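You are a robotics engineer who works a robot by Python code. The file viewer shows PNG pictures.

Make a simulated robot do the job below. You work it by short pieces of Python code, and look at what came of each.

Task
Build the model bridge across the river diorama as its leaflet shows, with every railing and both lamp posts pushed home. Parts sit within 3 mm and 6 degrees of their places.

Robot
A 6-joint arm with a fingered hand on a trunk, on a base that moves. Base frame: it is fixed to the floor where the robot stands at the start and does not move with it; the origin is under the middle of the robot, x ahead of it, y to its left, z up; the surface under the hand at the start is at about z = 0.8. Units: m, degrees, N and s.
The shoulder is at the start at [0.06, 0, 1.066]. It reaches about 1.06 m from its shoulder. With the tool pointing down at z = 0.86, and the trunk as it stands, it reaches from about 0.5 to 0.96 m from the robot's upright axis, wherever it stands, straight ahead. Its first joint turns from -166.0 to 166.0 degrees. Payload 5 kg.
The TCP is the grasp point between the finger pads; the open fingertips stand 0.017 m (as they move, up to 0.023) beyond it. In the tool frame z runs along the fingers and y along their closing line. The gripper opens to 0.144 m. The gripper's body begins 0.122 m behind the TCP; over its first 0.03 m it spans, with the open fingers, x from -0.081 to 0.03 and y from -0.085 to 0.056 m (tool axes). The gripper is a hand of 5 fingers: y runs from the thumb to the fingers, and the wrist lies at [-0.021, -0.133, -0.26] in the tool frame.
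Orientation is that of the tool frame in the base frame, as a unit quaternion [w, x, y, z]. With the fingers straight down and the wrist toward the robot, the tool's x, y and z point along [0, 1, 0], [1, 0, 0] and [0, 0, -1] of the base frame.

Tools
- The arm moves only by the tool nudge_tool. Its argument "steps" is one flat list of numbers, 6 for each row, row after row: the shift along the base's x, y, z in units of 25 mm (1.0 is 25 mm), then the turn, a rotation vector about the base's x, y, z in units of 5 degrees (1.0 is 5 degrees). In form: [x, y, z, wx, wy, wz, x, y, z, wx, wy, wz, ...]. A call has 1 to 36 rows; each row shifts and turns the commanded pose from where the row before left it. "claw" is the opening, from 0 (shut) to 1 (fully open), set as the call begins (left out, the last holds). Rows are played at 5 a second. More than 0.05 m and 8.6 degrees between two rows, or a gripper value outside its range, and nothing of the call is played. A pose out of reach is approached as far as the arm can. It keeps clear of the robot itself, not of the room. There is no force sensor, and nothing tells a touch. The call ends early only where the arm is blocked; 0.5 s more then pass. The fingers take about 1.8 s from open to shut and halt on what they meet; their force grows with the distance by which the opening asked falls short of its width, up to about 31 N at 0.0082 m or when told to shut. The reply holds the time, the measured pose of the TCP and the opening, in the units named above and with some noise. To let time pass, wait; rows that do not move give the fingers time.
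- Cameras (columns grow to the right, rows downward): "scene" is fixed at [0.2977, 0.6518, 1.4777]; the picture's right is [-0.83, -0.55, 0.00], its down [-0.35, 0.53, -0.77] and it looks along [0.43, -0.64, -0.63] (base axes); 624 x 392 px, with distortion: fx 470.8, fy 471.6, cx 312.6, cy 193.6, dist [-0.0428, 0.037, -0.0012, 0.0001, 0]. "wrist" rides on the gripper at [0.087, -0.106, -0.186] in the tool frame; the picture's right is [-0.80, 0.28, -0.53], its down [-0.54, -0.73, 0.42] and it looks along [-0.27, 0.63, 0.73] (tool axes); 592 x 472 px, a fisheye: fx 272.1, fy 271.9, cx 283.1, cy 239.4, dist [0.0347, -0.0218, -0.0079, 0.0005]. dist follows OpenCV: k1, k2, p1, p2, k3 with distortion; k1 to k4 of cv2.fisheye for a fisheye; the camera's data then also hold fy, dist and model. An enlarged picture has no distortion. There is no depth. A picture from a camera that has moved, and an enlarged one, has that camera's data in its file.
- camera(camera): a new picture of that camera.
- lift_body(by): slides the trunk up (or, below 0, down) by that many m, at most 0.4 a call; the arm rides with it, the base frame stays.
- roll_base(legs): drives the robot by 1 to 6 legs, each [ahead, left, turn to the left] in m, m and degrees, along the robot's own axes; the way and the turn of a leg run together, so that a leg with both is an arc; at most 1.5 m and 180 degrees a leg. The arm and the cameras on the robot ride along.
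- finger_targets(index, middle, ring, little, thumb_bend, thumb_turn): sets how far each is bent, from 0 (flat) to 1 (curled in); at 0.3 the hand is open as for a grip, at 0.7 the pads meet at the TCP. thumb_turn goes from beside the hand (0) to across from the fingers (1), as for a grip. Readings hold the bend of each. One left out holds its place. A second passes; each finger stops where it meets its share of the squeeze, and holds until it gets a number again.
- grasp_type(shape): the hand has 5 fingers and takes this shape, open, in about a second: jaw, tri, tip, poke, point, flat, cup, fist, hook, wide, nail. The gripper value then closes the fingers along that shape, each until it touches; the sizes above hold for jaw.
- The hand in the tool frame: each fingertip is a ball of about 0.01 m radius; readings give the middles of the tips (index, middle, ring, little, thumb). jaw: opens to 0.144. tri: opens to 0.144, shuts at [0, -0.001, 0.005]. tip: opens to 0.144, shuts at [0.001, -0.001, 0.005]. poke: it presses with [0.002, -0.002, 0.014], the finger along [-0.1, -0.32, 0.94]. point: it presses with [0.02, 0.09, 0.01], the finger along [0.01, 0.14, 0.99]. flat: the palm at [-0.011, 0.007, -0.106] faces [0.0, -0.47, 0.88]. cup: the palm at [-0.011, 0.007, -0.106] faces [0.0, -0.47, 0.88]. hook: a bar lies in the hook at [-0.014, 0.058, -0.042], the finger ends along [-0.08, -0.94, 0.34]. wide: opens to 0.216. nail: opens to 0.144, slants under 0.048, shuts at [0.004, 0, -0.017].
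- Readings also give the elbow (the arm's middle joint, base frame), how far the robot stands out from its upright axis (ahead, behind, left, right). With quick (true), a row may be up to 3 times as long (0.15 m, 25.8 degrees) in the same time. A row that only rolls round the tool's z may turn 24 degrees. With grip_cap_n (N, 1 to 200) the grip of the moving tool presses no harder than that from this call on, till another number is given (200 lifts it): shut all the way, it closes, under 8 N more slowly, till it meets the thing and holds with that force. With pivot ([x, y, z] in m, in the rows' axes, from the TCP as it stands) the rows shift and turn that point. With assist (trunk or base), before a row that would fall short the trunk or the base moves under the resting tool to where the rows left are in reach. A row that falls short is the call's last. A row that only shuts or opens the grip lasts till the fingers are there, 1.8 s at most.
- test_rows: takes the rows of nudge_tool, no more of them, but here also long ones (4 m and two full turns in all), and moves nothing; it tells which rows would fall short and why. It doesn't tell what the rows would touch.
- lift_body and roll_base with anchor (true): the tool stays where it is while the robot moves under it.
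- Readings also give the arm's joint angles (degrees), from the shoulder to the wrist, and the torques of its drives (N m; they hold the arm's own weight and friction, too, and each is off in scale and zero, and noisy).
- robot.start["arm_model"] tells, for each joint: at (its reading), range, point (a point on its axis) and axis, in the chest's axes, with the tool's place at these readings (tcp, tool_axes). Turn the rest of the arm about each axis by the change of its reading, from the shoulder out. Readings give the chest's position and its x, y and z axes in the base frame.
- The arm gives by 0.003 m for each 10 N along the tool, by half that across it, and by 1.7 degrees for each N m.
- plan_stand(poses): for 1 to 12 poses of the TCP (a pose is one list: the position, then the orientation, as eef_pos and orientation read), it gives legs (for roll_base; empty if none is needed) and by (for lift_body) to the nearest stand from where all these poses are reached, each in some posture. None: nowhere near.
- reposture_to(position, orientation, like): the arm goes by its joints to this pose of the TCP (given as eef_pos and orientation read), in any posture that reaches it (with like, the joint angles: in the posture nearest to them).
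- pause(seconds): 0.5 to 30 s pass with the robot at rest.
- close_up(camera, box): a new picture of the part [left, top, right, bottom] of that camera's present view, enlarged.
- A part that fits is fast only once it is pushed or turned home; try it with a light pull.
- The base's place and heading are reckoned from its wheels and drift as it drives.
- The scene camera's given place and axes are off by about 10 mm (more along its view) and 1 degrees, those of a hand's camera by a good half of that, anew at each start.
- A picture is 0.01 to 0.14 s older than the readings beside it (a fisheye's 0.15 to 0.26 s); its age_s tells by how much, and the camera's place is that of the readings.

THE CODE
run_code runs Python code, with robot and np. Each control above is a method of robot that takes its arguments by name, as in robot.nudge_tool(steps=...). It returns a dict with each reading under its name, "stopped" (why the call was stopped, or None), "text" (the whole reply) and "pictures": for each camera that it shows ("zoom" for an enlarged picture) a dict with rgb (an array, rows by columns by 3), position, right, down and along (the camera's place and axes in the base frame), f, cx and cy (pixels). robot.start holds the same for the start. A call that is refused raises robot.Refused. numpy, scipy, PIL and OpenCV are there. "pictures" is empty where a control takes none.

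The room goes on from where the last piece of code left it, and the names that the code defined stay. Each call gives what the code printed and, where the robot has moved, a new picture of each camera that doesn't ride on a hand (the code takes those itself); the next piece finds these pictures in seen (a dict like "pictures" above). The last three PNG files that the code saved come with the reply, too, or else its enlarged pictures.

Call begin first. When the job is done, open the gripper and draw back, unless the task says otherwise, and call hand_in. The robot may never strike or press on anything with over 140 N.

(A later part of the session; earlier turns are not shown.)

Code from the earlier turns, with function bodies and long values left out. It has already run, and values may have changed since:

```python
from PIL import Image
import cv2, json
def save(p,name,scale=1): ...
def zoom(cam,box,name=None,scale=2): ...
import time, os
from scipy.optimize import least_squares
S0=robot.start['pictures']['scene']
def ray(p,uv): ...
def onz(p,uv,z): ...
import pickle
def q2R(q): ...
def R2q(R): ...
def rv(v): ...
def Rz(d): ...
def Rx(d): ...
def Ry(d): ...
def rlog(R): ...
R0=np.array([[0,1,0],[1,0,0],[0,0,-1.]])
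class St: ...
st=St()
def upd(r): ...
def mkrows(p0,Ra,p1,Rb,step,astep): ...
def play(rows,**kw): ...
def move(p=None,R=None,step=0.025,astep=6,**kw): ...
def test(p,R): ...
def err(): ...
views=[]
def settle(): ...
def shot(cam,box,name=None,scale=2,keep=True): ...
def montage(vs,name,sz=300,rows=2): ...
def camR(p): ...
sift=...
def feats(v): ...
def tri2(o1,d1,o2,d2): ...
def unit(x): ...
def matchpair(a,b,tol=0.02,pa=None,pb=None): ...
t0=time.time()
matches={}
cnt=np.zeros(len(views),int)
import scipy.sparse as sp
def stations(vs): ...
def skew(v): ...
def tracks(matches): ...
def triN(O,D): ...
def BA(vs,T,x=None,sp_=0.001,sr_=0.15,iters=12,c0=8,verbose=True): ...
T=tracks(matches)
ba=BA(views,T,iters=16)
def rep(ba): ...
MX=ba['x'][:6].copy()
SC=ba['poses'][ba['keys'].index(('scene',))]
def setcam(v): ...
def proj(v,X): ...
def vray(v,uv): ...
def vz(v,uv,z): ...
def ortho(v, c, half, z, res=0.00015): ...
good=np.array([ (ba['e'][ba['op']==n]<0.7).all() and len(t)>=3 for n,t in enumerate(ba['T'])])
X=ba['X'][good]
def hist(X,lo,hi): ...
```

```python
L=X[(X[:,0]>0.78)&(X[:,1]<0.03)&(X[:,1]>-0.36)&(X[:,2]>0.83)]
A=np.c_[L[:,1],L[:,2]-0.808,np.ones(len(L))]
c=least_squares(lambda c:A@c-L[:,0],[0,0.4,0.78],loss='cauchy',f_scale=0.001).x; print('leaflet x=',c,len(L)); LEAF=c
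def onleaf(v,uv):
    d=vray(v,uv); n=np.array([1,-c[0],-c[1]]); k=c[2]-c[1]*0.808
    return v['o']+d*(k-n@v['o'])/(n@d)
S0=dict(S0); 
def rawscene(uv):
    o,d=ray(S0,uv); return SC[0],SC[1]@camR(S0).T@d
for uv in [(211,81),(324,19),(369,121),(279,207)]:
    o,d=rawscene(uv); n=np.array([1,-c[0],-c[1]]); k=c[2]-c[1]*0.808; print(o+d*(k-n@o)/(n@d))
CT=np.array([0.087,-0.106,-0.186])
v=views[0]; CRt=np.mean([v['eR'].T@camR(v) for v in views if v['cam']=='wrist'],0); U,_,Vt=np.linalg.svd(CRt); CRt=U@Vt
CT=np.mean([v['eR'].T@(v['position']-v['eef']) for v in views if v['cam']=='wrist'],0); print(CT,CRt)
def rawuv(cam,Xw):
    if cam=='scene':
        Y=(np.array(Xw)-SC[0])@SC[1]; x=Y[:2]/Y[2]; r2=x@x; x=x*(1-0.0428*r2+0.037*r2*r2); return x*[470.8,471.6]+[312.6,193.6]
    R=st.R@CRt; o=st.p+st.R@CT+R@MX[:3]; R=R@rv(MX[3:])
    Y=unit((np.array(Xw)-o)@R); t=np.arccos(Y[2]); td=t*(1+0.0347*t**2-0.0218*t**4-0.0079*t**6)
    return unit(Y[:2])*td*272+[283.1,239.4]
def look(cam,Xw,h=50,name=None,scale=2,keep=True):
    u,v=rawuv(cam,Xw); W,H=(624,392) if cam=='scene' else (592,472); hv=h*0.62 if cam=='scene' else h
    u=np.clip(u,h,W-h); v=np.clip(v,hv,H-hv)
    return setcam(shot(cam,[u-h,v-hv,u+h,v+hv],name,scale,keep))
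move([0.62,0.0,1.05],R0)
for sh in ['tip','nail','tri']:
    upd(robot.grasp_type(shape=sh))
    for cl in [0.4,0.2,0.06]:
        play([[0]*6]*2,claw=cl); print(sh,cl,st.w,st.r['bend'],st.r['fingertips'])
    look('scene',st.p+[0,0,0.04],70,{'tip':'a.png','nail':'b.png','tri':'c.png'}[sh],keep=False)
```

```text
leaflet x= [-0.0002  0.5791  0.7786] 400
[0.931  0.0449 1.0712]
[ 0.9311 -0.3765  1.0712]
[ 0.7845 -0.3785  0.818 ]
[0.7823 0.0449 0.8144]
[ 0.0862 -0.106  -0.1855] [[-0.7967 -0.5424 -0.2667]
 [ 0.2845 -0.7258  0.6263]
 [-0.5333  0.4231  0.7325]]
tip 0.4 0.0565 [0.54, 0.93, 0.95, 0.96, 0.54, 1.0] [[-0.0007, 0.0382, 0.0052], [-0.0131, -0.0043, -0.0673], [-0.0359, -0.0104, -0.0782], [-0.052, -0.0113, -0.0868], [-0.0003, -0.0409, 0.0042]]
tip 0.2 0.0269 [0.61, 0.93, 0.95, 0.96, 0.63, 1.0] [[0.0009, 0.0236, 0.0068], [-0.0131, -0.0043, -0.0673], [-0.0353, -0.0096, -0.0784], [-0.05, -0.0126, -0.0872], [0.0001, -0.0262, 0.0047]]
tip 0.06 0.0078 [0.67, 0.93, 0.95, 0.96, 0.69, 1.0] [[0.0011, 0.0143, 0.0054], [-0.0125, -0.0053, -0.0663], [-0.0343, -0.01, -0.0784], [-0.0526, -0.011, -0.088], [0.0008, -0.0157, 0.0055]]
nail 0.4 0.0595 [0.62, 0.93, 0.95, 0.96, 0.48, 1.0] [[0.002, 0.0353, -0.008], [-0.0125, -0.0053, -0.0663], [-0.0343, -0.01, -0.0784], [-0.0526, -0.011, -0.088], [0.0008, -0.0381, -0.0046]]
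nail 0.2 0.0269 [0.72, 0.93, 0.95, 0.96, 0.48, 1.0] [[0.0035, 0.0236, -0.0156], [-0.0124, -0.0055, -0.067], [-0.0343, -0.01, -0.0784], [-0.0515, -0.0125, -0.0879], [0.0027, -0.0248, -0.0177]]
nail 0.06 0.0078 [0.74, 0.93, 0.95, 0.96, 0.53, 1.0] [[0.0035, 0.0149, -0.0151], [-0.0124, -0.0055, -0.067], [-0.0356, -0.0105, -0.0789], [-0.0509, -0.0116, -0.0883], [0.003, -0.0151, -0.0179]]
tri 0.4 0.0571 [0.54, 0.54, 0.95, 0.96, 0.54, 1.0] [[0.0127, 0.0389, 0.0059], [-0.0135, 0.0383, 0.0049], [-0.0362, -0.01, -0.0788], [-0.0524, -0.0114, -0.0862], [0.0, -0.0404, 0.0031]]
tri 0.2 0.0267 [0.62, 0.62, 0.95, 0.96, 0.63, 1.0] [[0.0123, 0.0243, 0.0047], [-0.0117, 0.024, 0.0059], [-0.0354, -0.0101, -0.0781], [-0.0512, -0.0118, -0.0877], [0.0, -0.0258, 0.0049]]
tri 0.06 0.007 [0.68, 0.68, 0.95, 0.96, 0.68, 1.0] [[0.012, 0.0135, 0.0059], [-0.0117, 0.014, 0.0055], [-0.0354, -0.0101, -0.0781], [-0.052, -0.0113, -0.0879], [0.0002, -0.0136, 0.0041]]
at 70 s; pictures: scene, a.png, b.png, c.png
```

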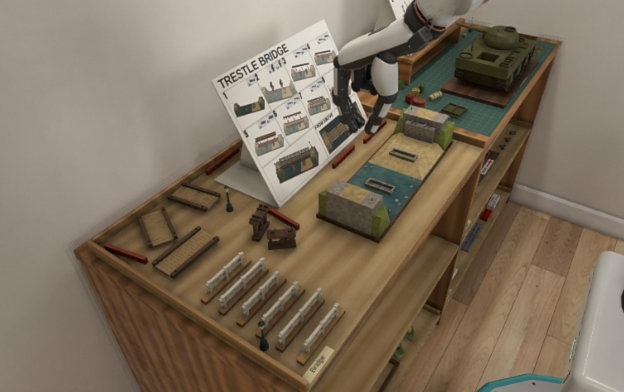

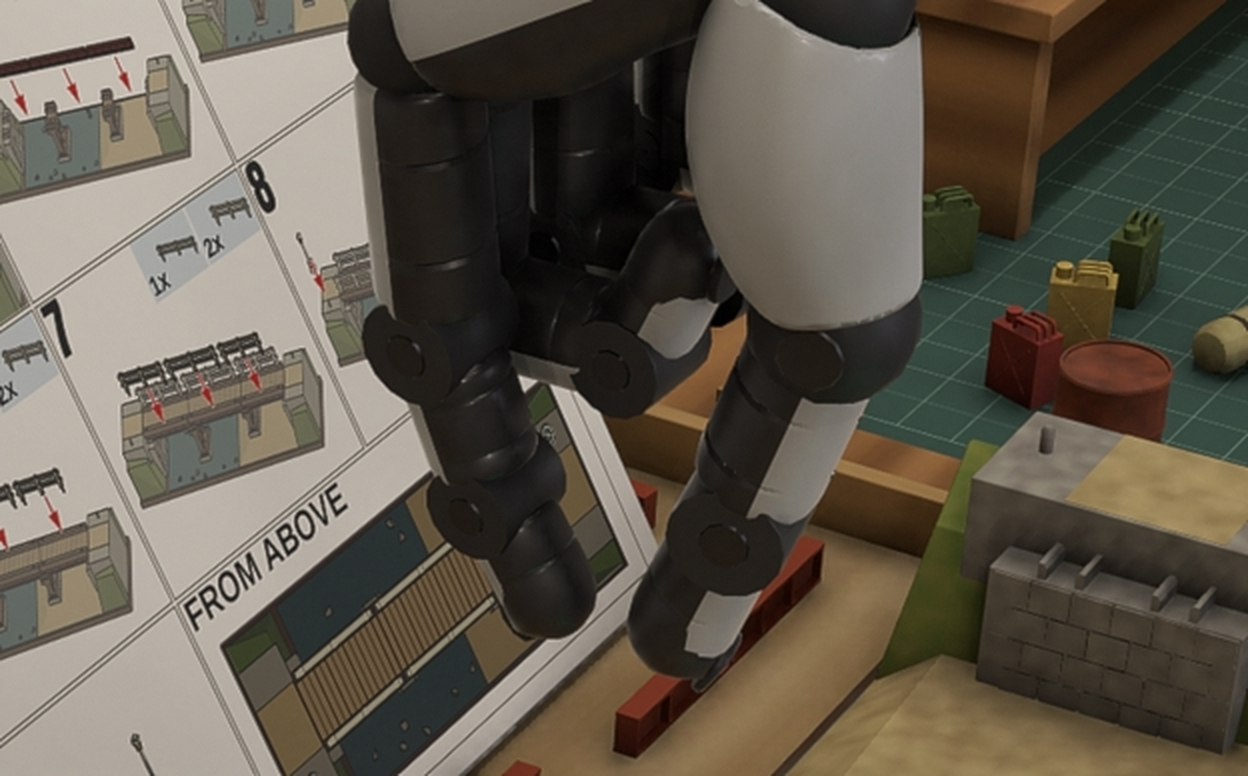

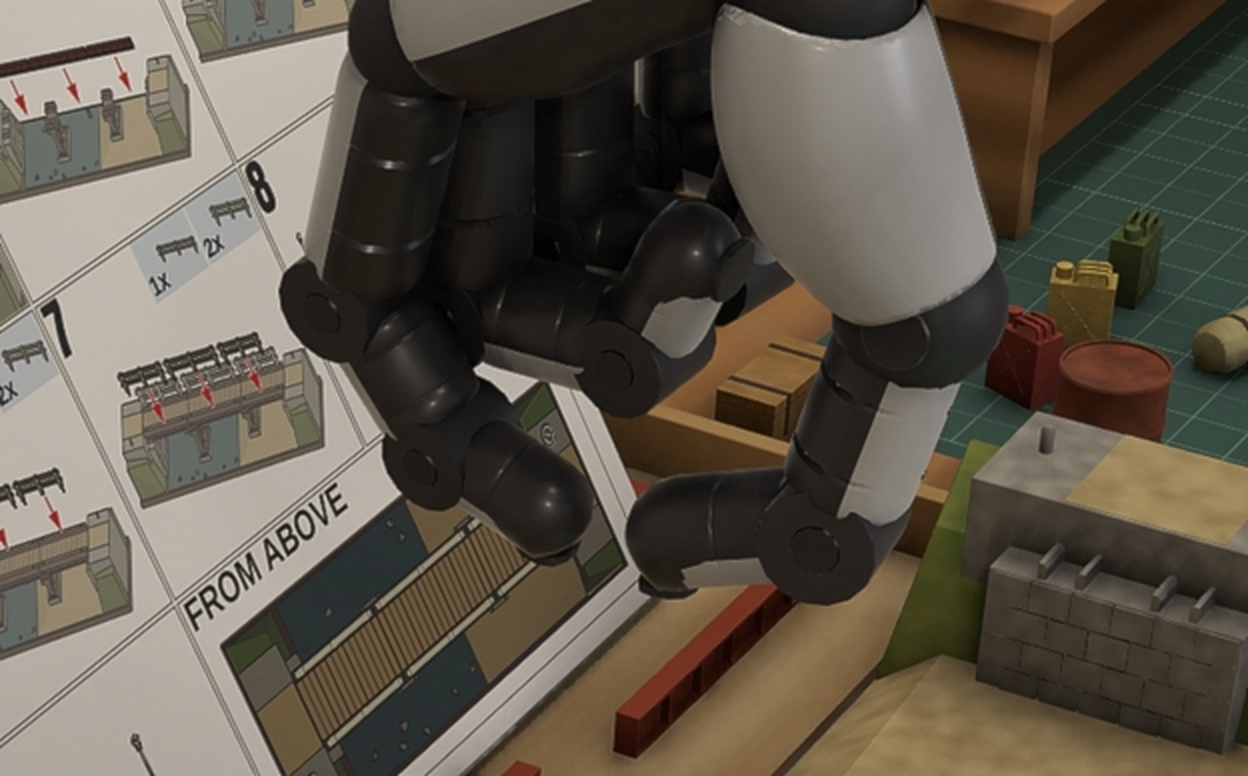

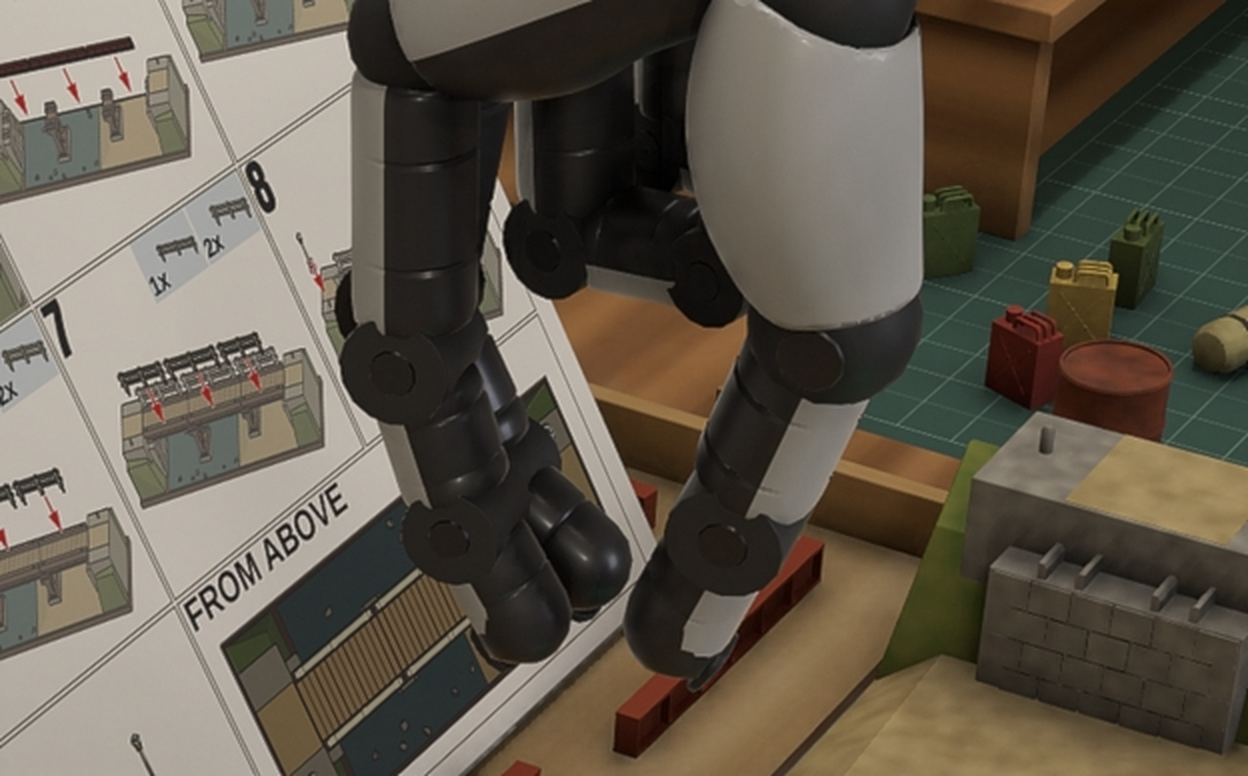

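```python
n1=len(views)
F=dict(abL=[0.633,0.02,0.88],s1=[0.633,-0.08,0.825],s2=[0.633,-0.2,0.835],abR=[0.633,-0.31,0.88])
for P_,R_,ks in [([0.70,-0.12,0.96],R0,['abL','s1']),([0.70,-0.24,0.95],R0,['abL','s1','s2']),([0.70,-0.34,0.96],Rz(-15)@R0,['s1','s2','abR']),([0.64,-0.36,0.96],Rz(-50)@R0,['s2','abR'])]:
    t=test(P_,R_); print(t.split('\n')[0])
    if not t.startswith('every'): print(t); continue
    move(P_,R_); settle(); print(err(),st.q)
    for k in ks: look('wrist',F[k],60)
montage(views[n1:],'c.png',sz=450,rows=3)
```

```text
every row is in reach
(array([-0.3, -2.1,  0. ]), array([-0.081 ,  0.2431,  0.1621])) [ 15.8  18.5   0.  101.   13.7  30.5 -39.9]
every row is in reach
(array([-1. , -2.6,  0.2]), array([0.    , 0.1621, 0.1621])) [ 27.5  25.4   0.   92.5  21.4  37.5 -59.1]
every row is in reach
(array([-1.8, -1.6,  1.1]), array([-0.0909, -0.0698,  0.2071])) [ 33.1  29.6   0.   84.6  11.6  36.9 -42.4]
every row is in reach
(array([-1.9, -3.8,  0.8]), array([ 0.2546, -0.0293,  0.1327])) [ 30.1  21.9   0.   96.1 -33.   33.6  29. ]
at 80 s; pictures: scene, c.png
```

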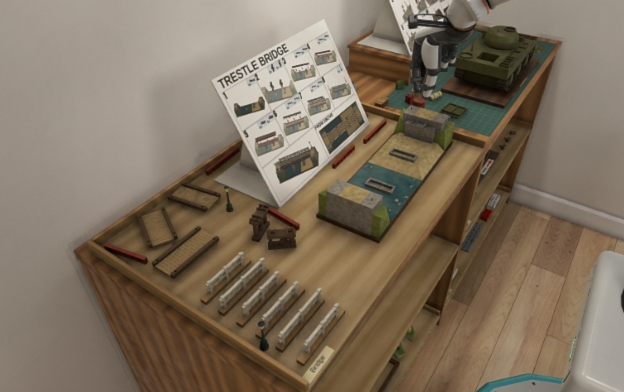

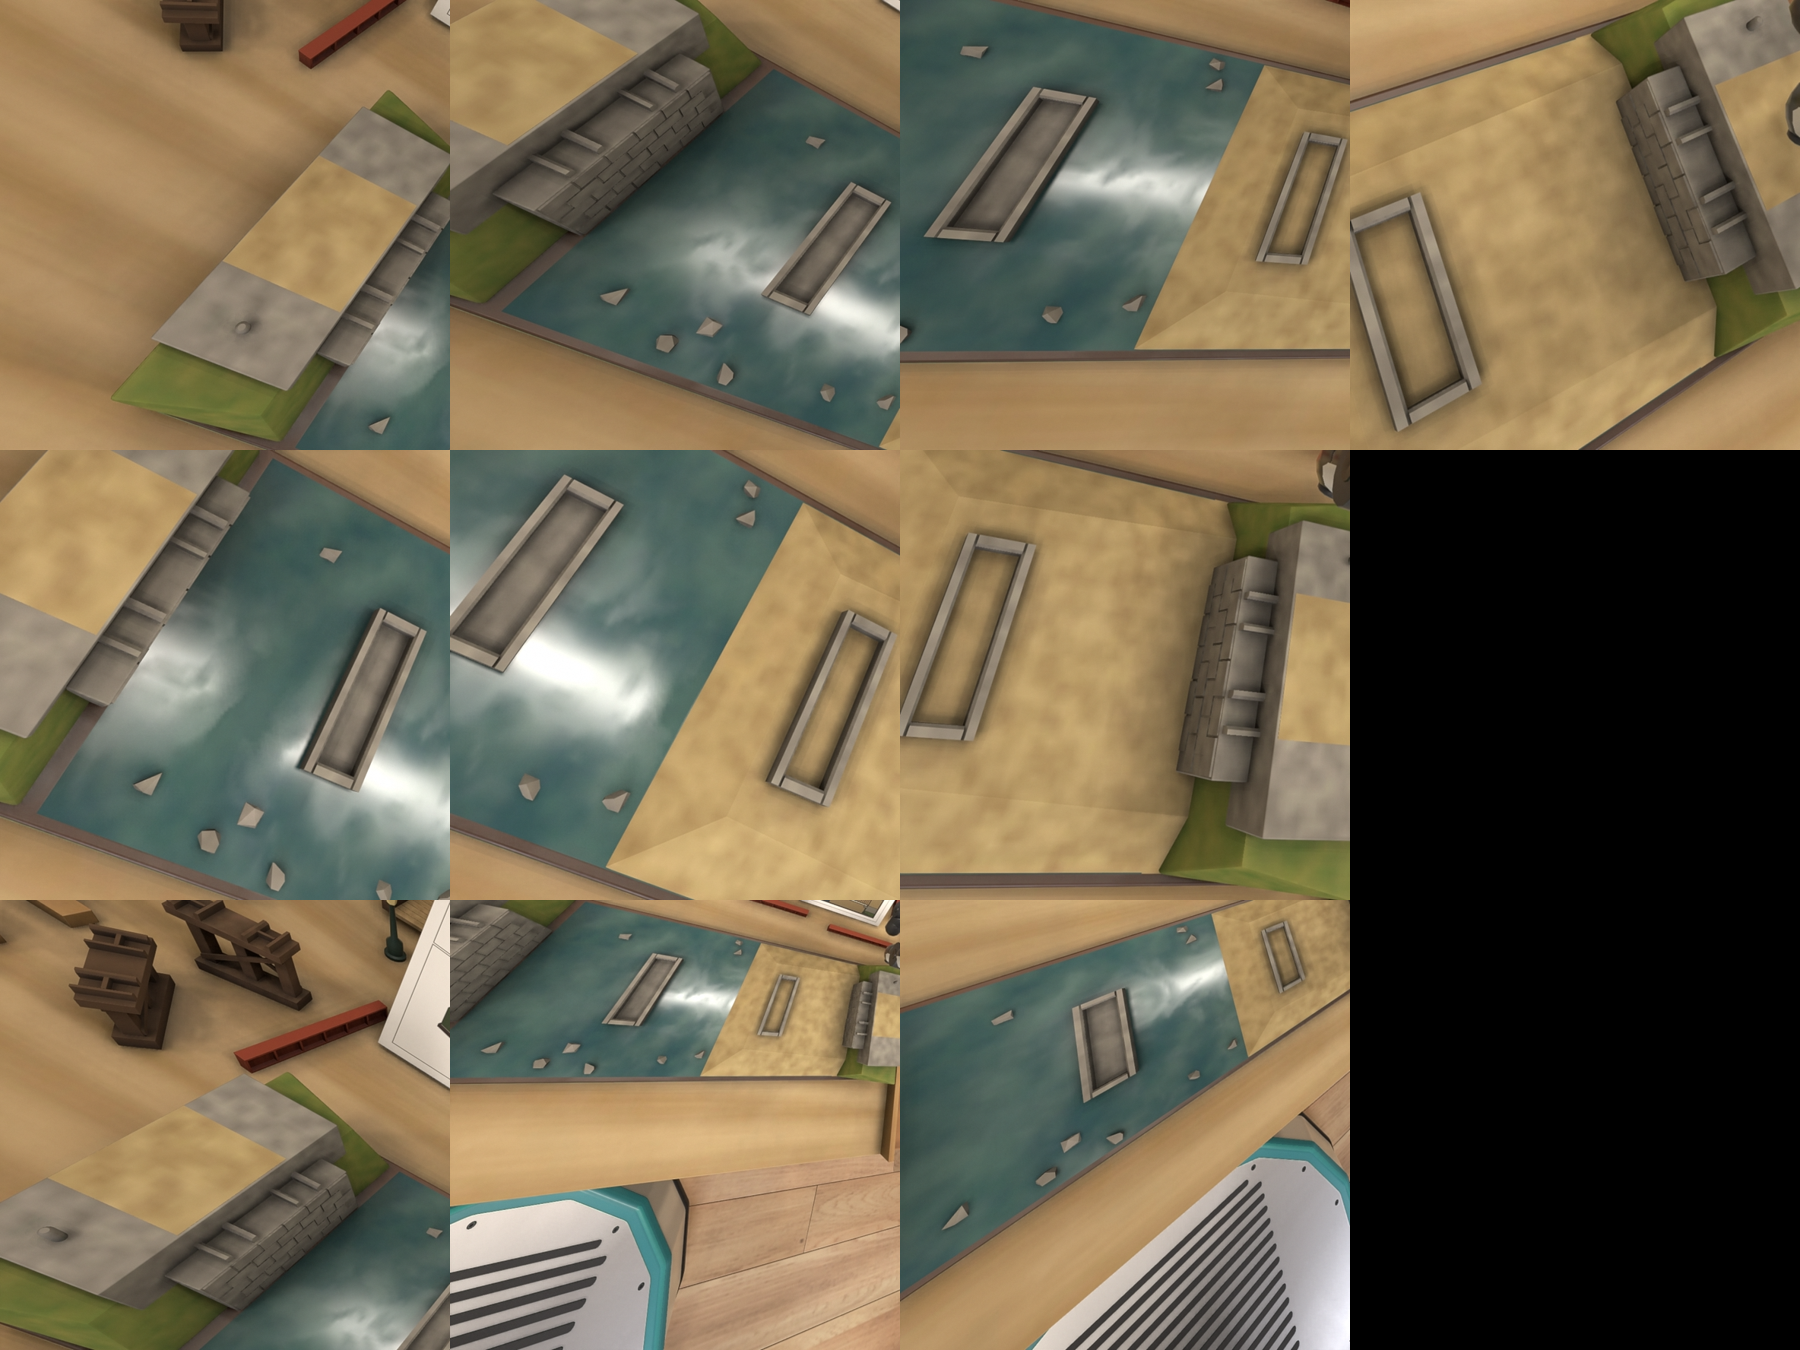

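```python
n2=len(views)
def survey(lst):
    for P_,R_,ks in lst:
        t=test(P_,R_)
        if not t.startswith('every'): print(t); continue
        move(P_,R_); settle(); print(err(),st.q)
        for k in ks: look('wrist',k[:3],k[3])
survey([([0.70,-0.42,0.99],Rz(-15)@R0,[[0.63,-0.35,0.88,60],[0.63,-0.24,0.83,60],[0.76,-0.33,0.82,60],[0.84,-0.39,0.82,60]]),
 ([0.72,-0.25,0.99],Rz(-10)@R0,[[0.76,-0.18,0.82,60],[0.63,-0.12,0.83,60]]),
 ([0.72,0.0,0.99],R0,[[0.74,0.12,0.84,60],[0.6,0.2,0.84,70]]),
 ([0.79,0.12,0.97],Rz(-10)@R0,[[0.74,0.12,0.84,50],[0.86,0.24,0.82,60],[0.69,0.26,0.84,70]]),
 ([0.88,0.17,0.97],Rz(-15)@R0,[[0.86,0.25,0.82,60],[0.95,0.26,0.82,60],[0.95,0.12,0.82,50]]),
 ([0.66,0.2,0.97],Rz(-10)@R0,[[0.59,0.28,0.84,70],[0.7,0.27,0.84,70]])])
montage(views[n2:],'c.png',sz=400,rows=4)
```

```text
(array([-1.1, -2.7, -0.4]), array([0.112 , 0.2303, 0.1372])) [ 39.   36.6   0.   69.3   8.7  48.7 -48.7]
(array([-2.3, -1.4,  0.4]), array([-0.2211,  0.2635, -0.2274])) [ 25.3  24.7   0.   87.4   6.6  38.2 -36.1]
(array([-1.4, -0.5, -0.2]), array([0.081 , 0.2431, 0.3242])) [  2.5  16.6   0.   99.   -4.4  32.  -13.6]
(array([-2.4, -2.6, -0.5]), array([-0.0737,  0.0878,  0.0219])) [-11.4  29.9   0.   82.7 -33.3  40.1  26.1]
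(array([ 0.5, -2.1,  0.2]), array([0.    , 0.    , 0.2978])) [-14.8  49.8   0.   50.1 -38.4  57.3  24.8]
(array([ 0.1, -0.4,  0.5]), array([-0.1473,  0.1756,  0.1834])) [-23.2  14.8   0.  104.5 -46.3  39.3  48.6]
at 97 s; pictures: scene, c.png
```

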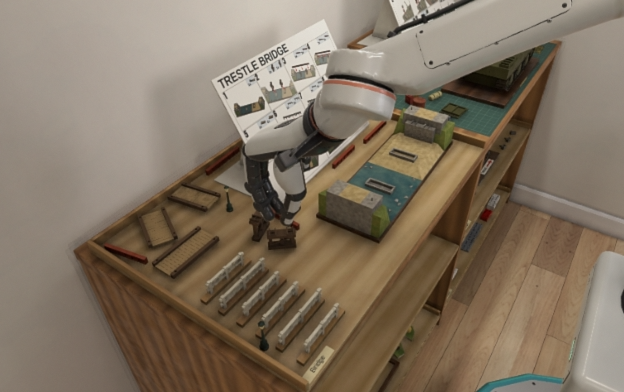

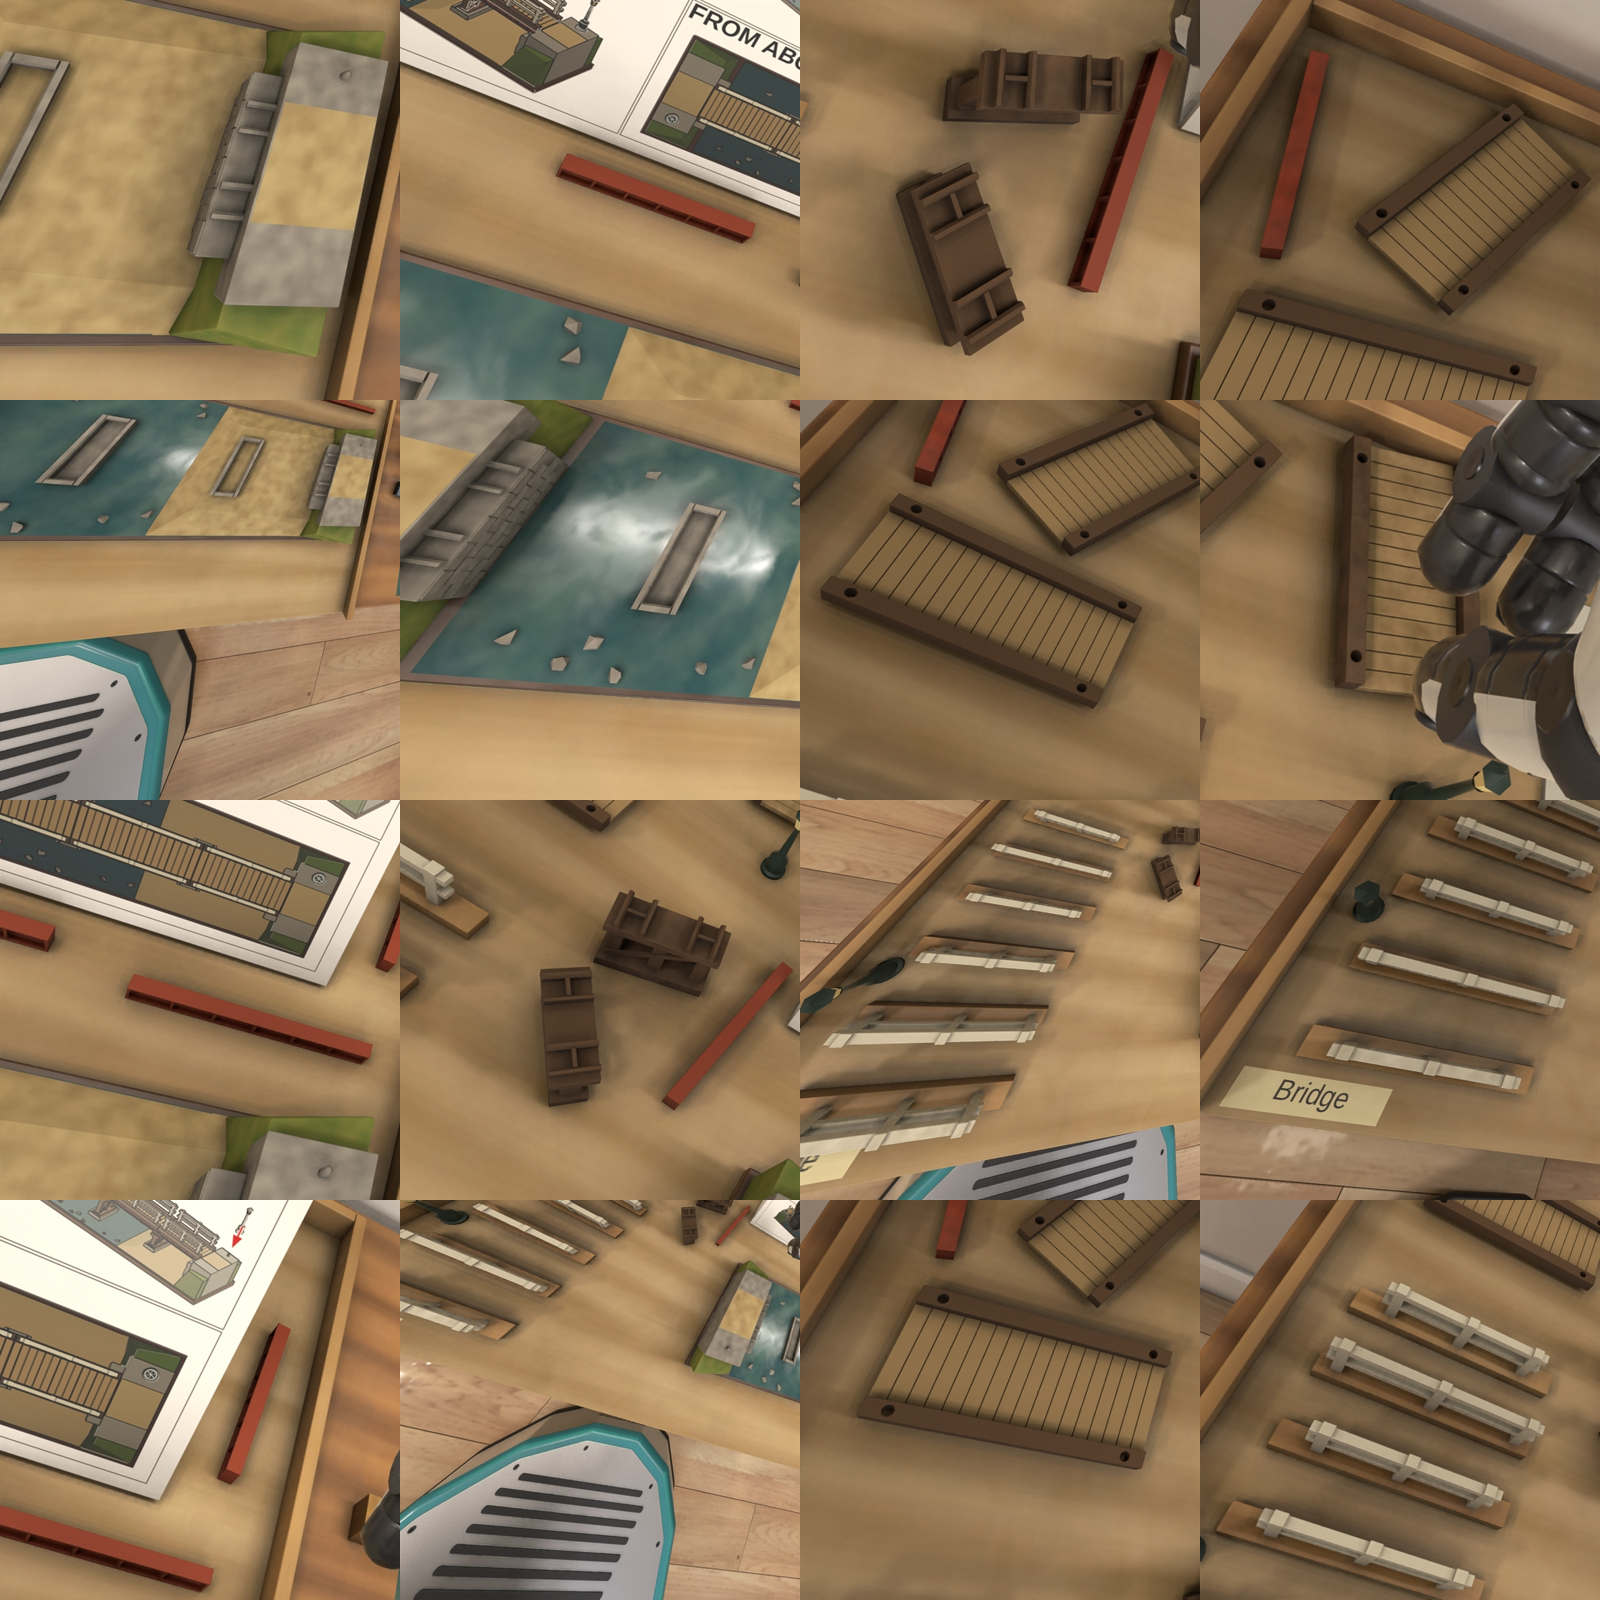

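```python
def addmatches(n_from):
    for v in views[n_from:]:
        if 'kp' not in v: feats(v)
    for b in range(n_from,len(views)):
        for a in range(b):
            A,B=views[a],views[b]
            if np.linalg.norm(A['o']-B['o'])<0.01: continue
            m=matchpair(A,B,0.004,(A['o'],A['R']),(B['o'],B['R']))
            if m is not None and len(m[0])>=5: matches[a,b]=m
addmatches(n1)
# drop matches that the calibrated poses contradict
for (a,b),(i,j) in list(matches.items()):
    A,B=views[a],views[b]
    X_,g,s,t=tri2(A['o'],unit(A['n'][i]@A['R'].T),B['o'],unit(B['n'][j]@B['R'].T)); ok=g<(0.0015 if b<n1 else 0.004)
    matches[a,b]=(i[ok],j[ok])
T=tracks(matches); print(len(T))
ba=BA(views,T,iters=14,c0=10,sp_=0.0009,sr_=0.08); rep(ba)
MX=ba['x'][:6].copy(); SC=ba['poses'][ba['keys'].index(('scene',))]
for v,s in zip(views,ba['sid']): v['o'],v['R']=ba['poses'][s]
for i in range(n1,len(views)): print(i,views[i]['o'],round(views[i]['f']))
```

```text
4031
0 4.573452044288263 0.09094115987018485
4 0.27752875307773284 0.8693382249188655
8 0.2035130870910849 0.8597431917595597
12 0.19278025262129567 0.8555806406095668
13 0.19162922079079103 0.8552278820375335
mount [  0.5025   2.692  -15.0755] [ 0.411  -0.2632 -0.5003] sd [0.7423 0.6475 0.9484] [0.0453 0.0415 0.0467]
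('w', 6.8) [ 0.1   0.52 -0.79] [0.039 0.025 0.045] 280
('w', 9.8) [-0.94 -1.42 -0.75] [ 0.05  -0.032  0.016] 348
('w', 12.6) [ 0.18 -0.23 -0.32] [0.003 0.066 0.031] 675
('w', 16.2) [1.59 0.28 0.35] [-0.019 -0.057  0.034] 873
('w', 18.7) [-0.68  0.7   0.55] [-0.077  0.039 -0.009] 680
('scene',) [-2.63  2.09 -0.13] [-0.158 -0.639 -0.644] 961
('w', 21.3) [-0.36 -0.6   0.93] [-0.026  0.047  0.048] 477
('w', 24.3) [ 0.37  0.44 -0.17] [0.029 0.012 0.055] 915
('w', 28.0) [ 0.03 -0.35 -0.47] [-0.016  0.054  0.044] 718
('w', 30.2) [-0.17 -0.14  0.39] [ 0.013 -0.017 -0.008] 497
('w', 34.6) [-0.35  0.01  0.01] [ 0.03  -0.06  -0.091] 585
('w', 37.5) [-0.18  0.11  0.91] [-0.001  0.071 -0.027] 305
('w', 41.6) [-0.84 -0.04 -0.25] [-0.016  0.003  0.003] 855
('w', 45.3) [0.91 0.69 0.31] [ 0.028 -0.043  0.013] 371
('w', 49.8) [-1.66  0.15  0.44] [ 0.008 -0.042  0.009] 989
('w', 72.7) [ 0.18 -0.21  0.44] [-0.007 -0.002 -0.04 ] 125
('w', 75.4) [-0.09  1.14 -1.08] [ 0.049  0.043 -0.079] 331
('w', 77.6) [ 0.2  -0.18  0.3 ] [ 0.03   0.017 -0.093] 538
('w', 80.2) [1.12 0.48 0.3 ] [0.001 0.024 0.018] 252
('w', 82.9) [-0.29 -0.1   0.43] [ 0.014 -0.054  0.071] 562
('w', 85.6) [ 0.31  0.19 -1.41] [ 0.007 -0.02  -0.102] 290
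('w', 88.9) [-0.6  -0.03  0.05] [-0.01  -0.018  0.063] 159
('w', 91.5) [ 0.26 -0.79  0.19] [-0.007 -0.009 -0.021] 140
('w', 93.8) [ 0.98 -0.73 -0.63] [-0.012 -0.017  0.018] 90
('w', 97.4) [-0.07  0.12  0.25] [-0.005 -0.01   0.031] 106
36 [ 0.5825 -0.0329  1.1558] 687
37 [ 0.5825 -0.0329  1.1558] 905
38 [ 0.581  -0.1519  1.1461] 520
39 [ 0.581  -0.1519  1.1461] 623
40 [ 0.581  -0.1519  1.1461] 924
41 [ 0.6068 -0.226   1.1557] 276
42 [ 0.6068 -0.226   1.1557] 590
43 [ 0.6068 -0.226   1.1557] 924
44 [ 0.63   -0.2173  1.1568] 317
45 [ 0.63   -0.2173  1.1568] 1043
46 [ 0.6082 -0.3063  1.1864] 835
47 [ 0.6082 -0.3063  1.1864] 294
48 [ 0.6082 -0.3063  1.1864] 1042
49 [ 0.6082 -0.3063  1.1864] 1221
50 [ 0.6187 -0.1428  1.1863] 1075
51 [ 0.6187 -0.1428  1.1863] 566
52 [0.6013 0.0874 1.1868] 999
53 [0.6013 0.0874 1.1868] 277
54 [0.6881 0.2257 1.1654] 1208
55 [0.6881 0.2257 1.1654] 1035
56 [0.6881 0.2257 1.1654] 300
57 [0.7888 0.2843 1.1654] 917
58 [0.7888 0.2843 1.1654] 1074
59 [0.7888 0.2843 1.1654] 1516
60 [0.5595 0.3058 1.1652] 655
61 [0.5595 0.3058 1.1652] 936
at 97 s; pictures: none, as the robot has not moved
```

```python
from PIL import ImageDraw
def gortho(v,c,half,z,res=0.00015,g=0.01,gain=1.0):
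    a=ortho(v,c,half,z,res); im=Image.fromarray(np.clip(a*gain,0,255).astype(np.uint8)); d=ImageDraw.Draw(im)
    xs=np.arange(np.ceil((c[0]-half[0])/g),(c[0]+half[0])/g)*g; ys=np.arange(np.ceil((c[1]-half[1])/g),(c[1]+half[1])/g)*g
    for x in xs:
        r=(c[0]+half[0]-x)/res-.5; d.text((1,r-5),'%.0f'%(x*1000),fill=(255,255,0))
        for y in ys:
            cc=(c[1]+half[1]-y)/res-.5; d.line([cc-2,r,cc+2,r],fill=(0,255,255)); d.line([cc,r-2,cc,r+2],fill=(0,255,255))
    for y in ys: d.text(((c[1]+half[1]-y)/res-10,1),'%.0f'%(y*1000),fill=(255,255,0))
    return im
def hcat(ims,name=None):
    M=Image.new('RGB',(sum(i.width+4 for i in ims),max(i.height for i in ims))); x=0
    for i in ims: M.paste(i,(x,0)); x+=i.width+4
    if name: M.save(name)
    return M
def vcat(ims,name=None):
    M=Image.new('RGB',(max(i.width for i in ims),sum(i.height+4 for i in ims))); y=0
    for i in ims: M.paste(i,(0,y)); y+=i.height+4
    if name: M.save(name)
    return M
def sweep(ids,c,half,zs,res=0.0003):
    out=[]
    for z in zs:
        I=[cv2.cvtColor(ortho(views[i],c,half,z,res),cv2.COLOR_RGB2GRAY).astype(np.float32) for i in ids]
        I=[cv2.GaussianBlur(a,(0,0),0.8)-cv2.GaussianBlur(a,(0,0),3) for a in I]; I=[(a-a.mean())/a.std() for a in I]
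        out.append(np.mean([(I[a]*I[b]).mean() for a in range(len(I)) for b in range(a)]))
    return np.array(out)
zs=np.arange(0.81,0.845,0.001)
for ids,c in [([37,39,40,42],[0.628,-0.12]),([40,42,43,45],[0.628,-0.24])]:
    s=sweep(ids,c,[0.04,0.016],zs); print(list(zip(np.round(zs,3).tolist(),np.round(s,2).tolist())))
hcat([gortho(views[36],[0.63,-0.01],[0.075,0.04],0.887),gortho(views[37],[0.63,-0.12],[0.075,0.025],0.824),gortho(views[43],[0.63,-0.24],[0.075,0.025],0.838),gortho(views[46],[0.63,-0.35],[0.075,0.04],0.887)],'a.png');
```

```text
[(0.81, 0.12999999523162842), (0.811, 0.11999999731779099), (0.812, 0.10999999940395355), (0.813, 0.09000000357627869), (0.814, 0.09000000357627869), (0.815, 0.11999999731779099), (0.816, 0.12999999523162842), (0.817, 0.14000000059604645), (0.818, 0.15000000596046448), (0.819, 0.20000000298023224), (0.82, 0.2199999988079071), (0.821, 0.25), (0.822, 0.3199999928474426), (0.823, 0.3799999952316284), (0.824, 0.41999998688697815), (0.825, 0.5), (0.826, 0.5699999928474426), (0.827, 0.4699999988079071), (0.828, 0.3400000035762787), (0.829, 0.27000001072883606), (0.83, 0.23000000417232513), (0.831, 0.20000000298023224), (0.832, 0.20000000298023224), (0.833, 0.20000000298023224), (0.834, 0.18000000715255737), (0.835, 0.1599999964237213), (0.836, 0.15000000596046448), (0.837, 0.14000000059604645), (0.838, 0.11999999731779099), (0.839, 0.10999999940395355), (0.84, 0.10999999940395355), (0.841, 0.10999999940395355), (0.842, 0.10999999940395355), (0.843, 0.10999999940395355), (0.844, 0.10999999940395355)]
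[(0.81, 0.10999999940395355), (0.811, 0.11999999731779099), (0.812, 0.12999999523162842), (0.813, 0.14000000059604645), (0.814, 0.15000000596046448), (0.815, 0.1599999964237213), (0.816, 0.1599999964237213), (0.817, 0.15000000596046448), (0.818, 0.14000000059604645), (0.819, 0.11999999731779099), (0.82, 0.09000000357627869), (0.821, 0.07999999821186066), (0.822, 0.05999999865889549), (0.823, 0.05999999865889549), (0.824, 0.05000000074505806), (0.825, 0.05000000074505806), (0.826, 0.05000000074505806), (0.827, 0.05999999865889549), (0.828, 0.07000000029802322), (0.829, 0.09000000357627869), (0.83, 0.11999999731779099), (0.831, 0.1599999964237213), (0.832, 0.20000000298023224), (0.833, 0.23000000417232513), (0.834, 0.25), (0.835, 0.2800000011920929), (0.836, 0.3199999928474426), (0.837, 0.3799999952316284), (0.838, 0.46000000834465027), (0.839, 0.5099999904632568), (0.84, 0.5099999904632568), (0.841, 0.4300000071525574), (0.842, 0.33000001311302185), (0.843, 0.23999999463558197), (0.844, 0.18000000715255737)]
at 97 s; pictures: a.png
```

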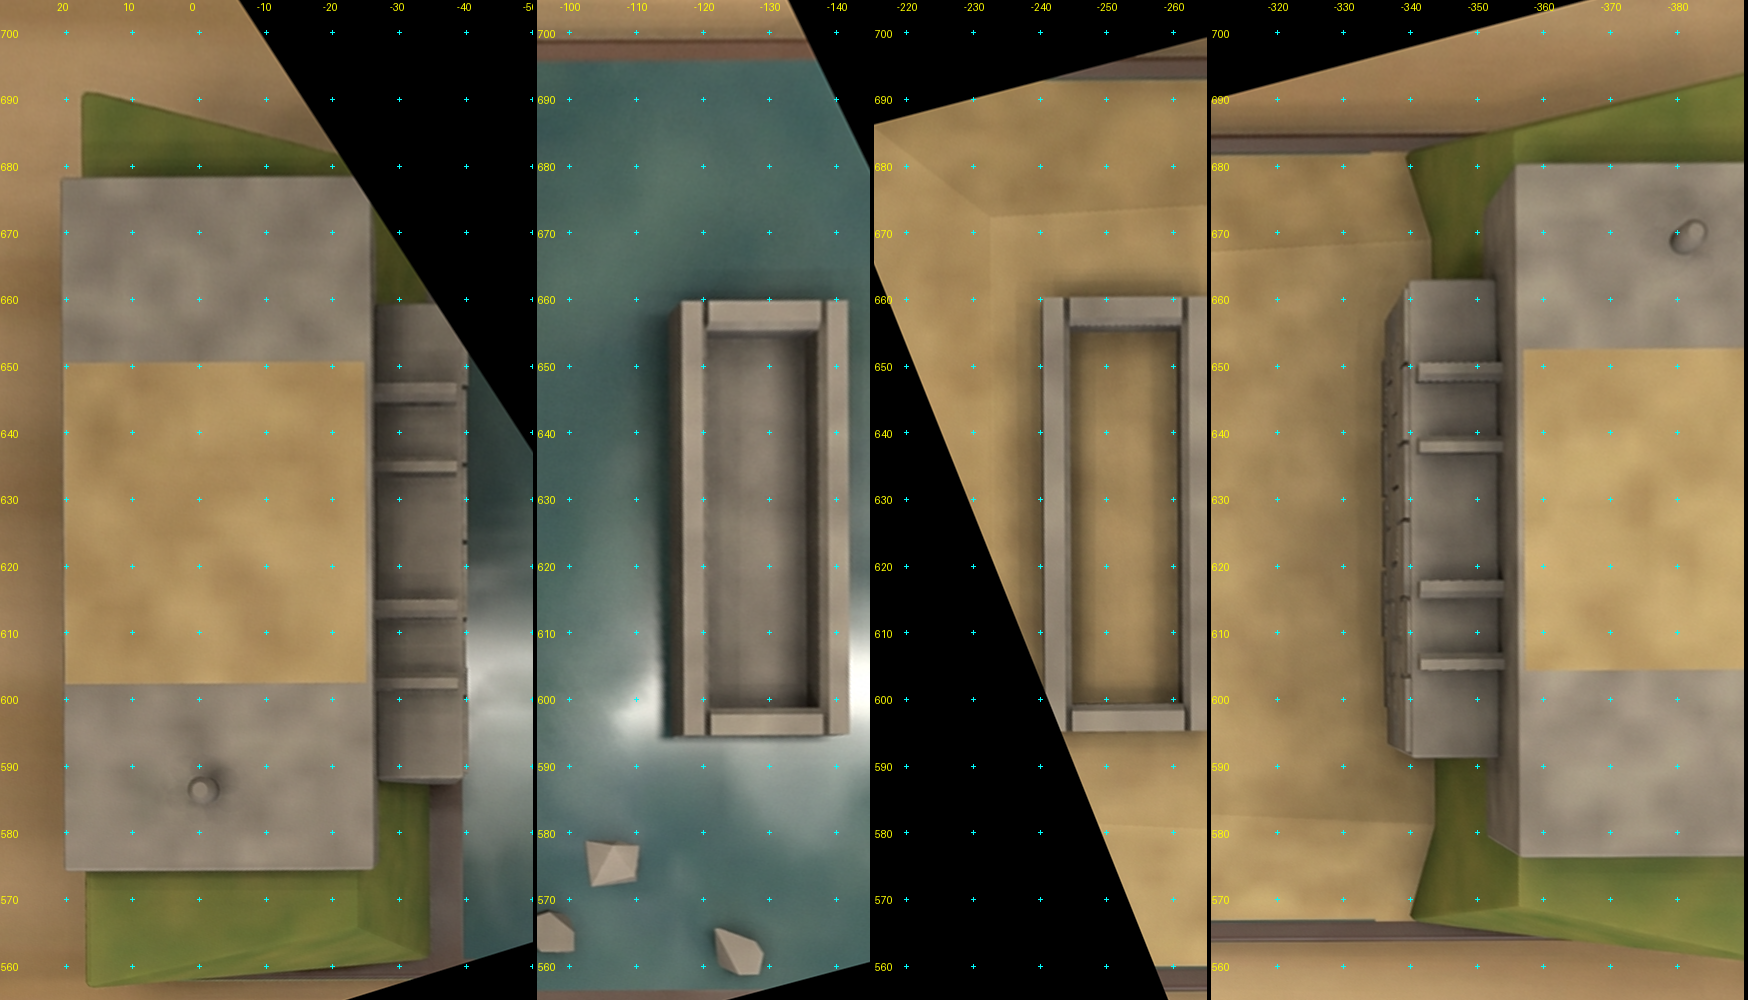

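```python
def best(ids,c,half,lo,hi,res=0.0003):
    zs=np.arange(lo,hi,0.0005); s=sweep(ids,c,half,zs,res); pk=[(round(float(zs[i]),4),round(float(s[i]),2)) for i in range(1,len(s)-1) if s[i]>s[i-1] and s[i]>=s[i+1]]
    return sorted(pk,key=lambda a:-a[1])[:3]
print('seatL',best([36,37,38,39,51],[0.627,-0.034],[0.03,0.005],0.85,0.885))
print('seatR',best([43,45,46],[0.628,-0.348],[0.03,0.005],0.85,0.885))
print('deck',best([55,57,28,2],[0.85,0.25],[0.012,0.03],0.805,0.83))
hcat([gortho(views[54],[0.735,0.11],[0.075,0.06],0.862,gain=1.5),gortho(views[57],[0.85,0.25],[0.075,0.07],0.823,gain=1.5)],'a.png');
hcat([gortho(views[61],[0.68,0.26],[0.075,0.08],0.846,gain=1.2),gortho(views[50],[0.755,-0.18],[0.075,0.06],0.82,gain=1.2)],'b.png');
```

```text
seatL [(0.875, 0.93)]
seatR [(0.875, 0.96), (0.854, 0.04)]
deck [(0.8175, 0.93), (0.829, 0.07), (0.8055, -0.0)]
at 97 s; pictures: a.png, b.png
```

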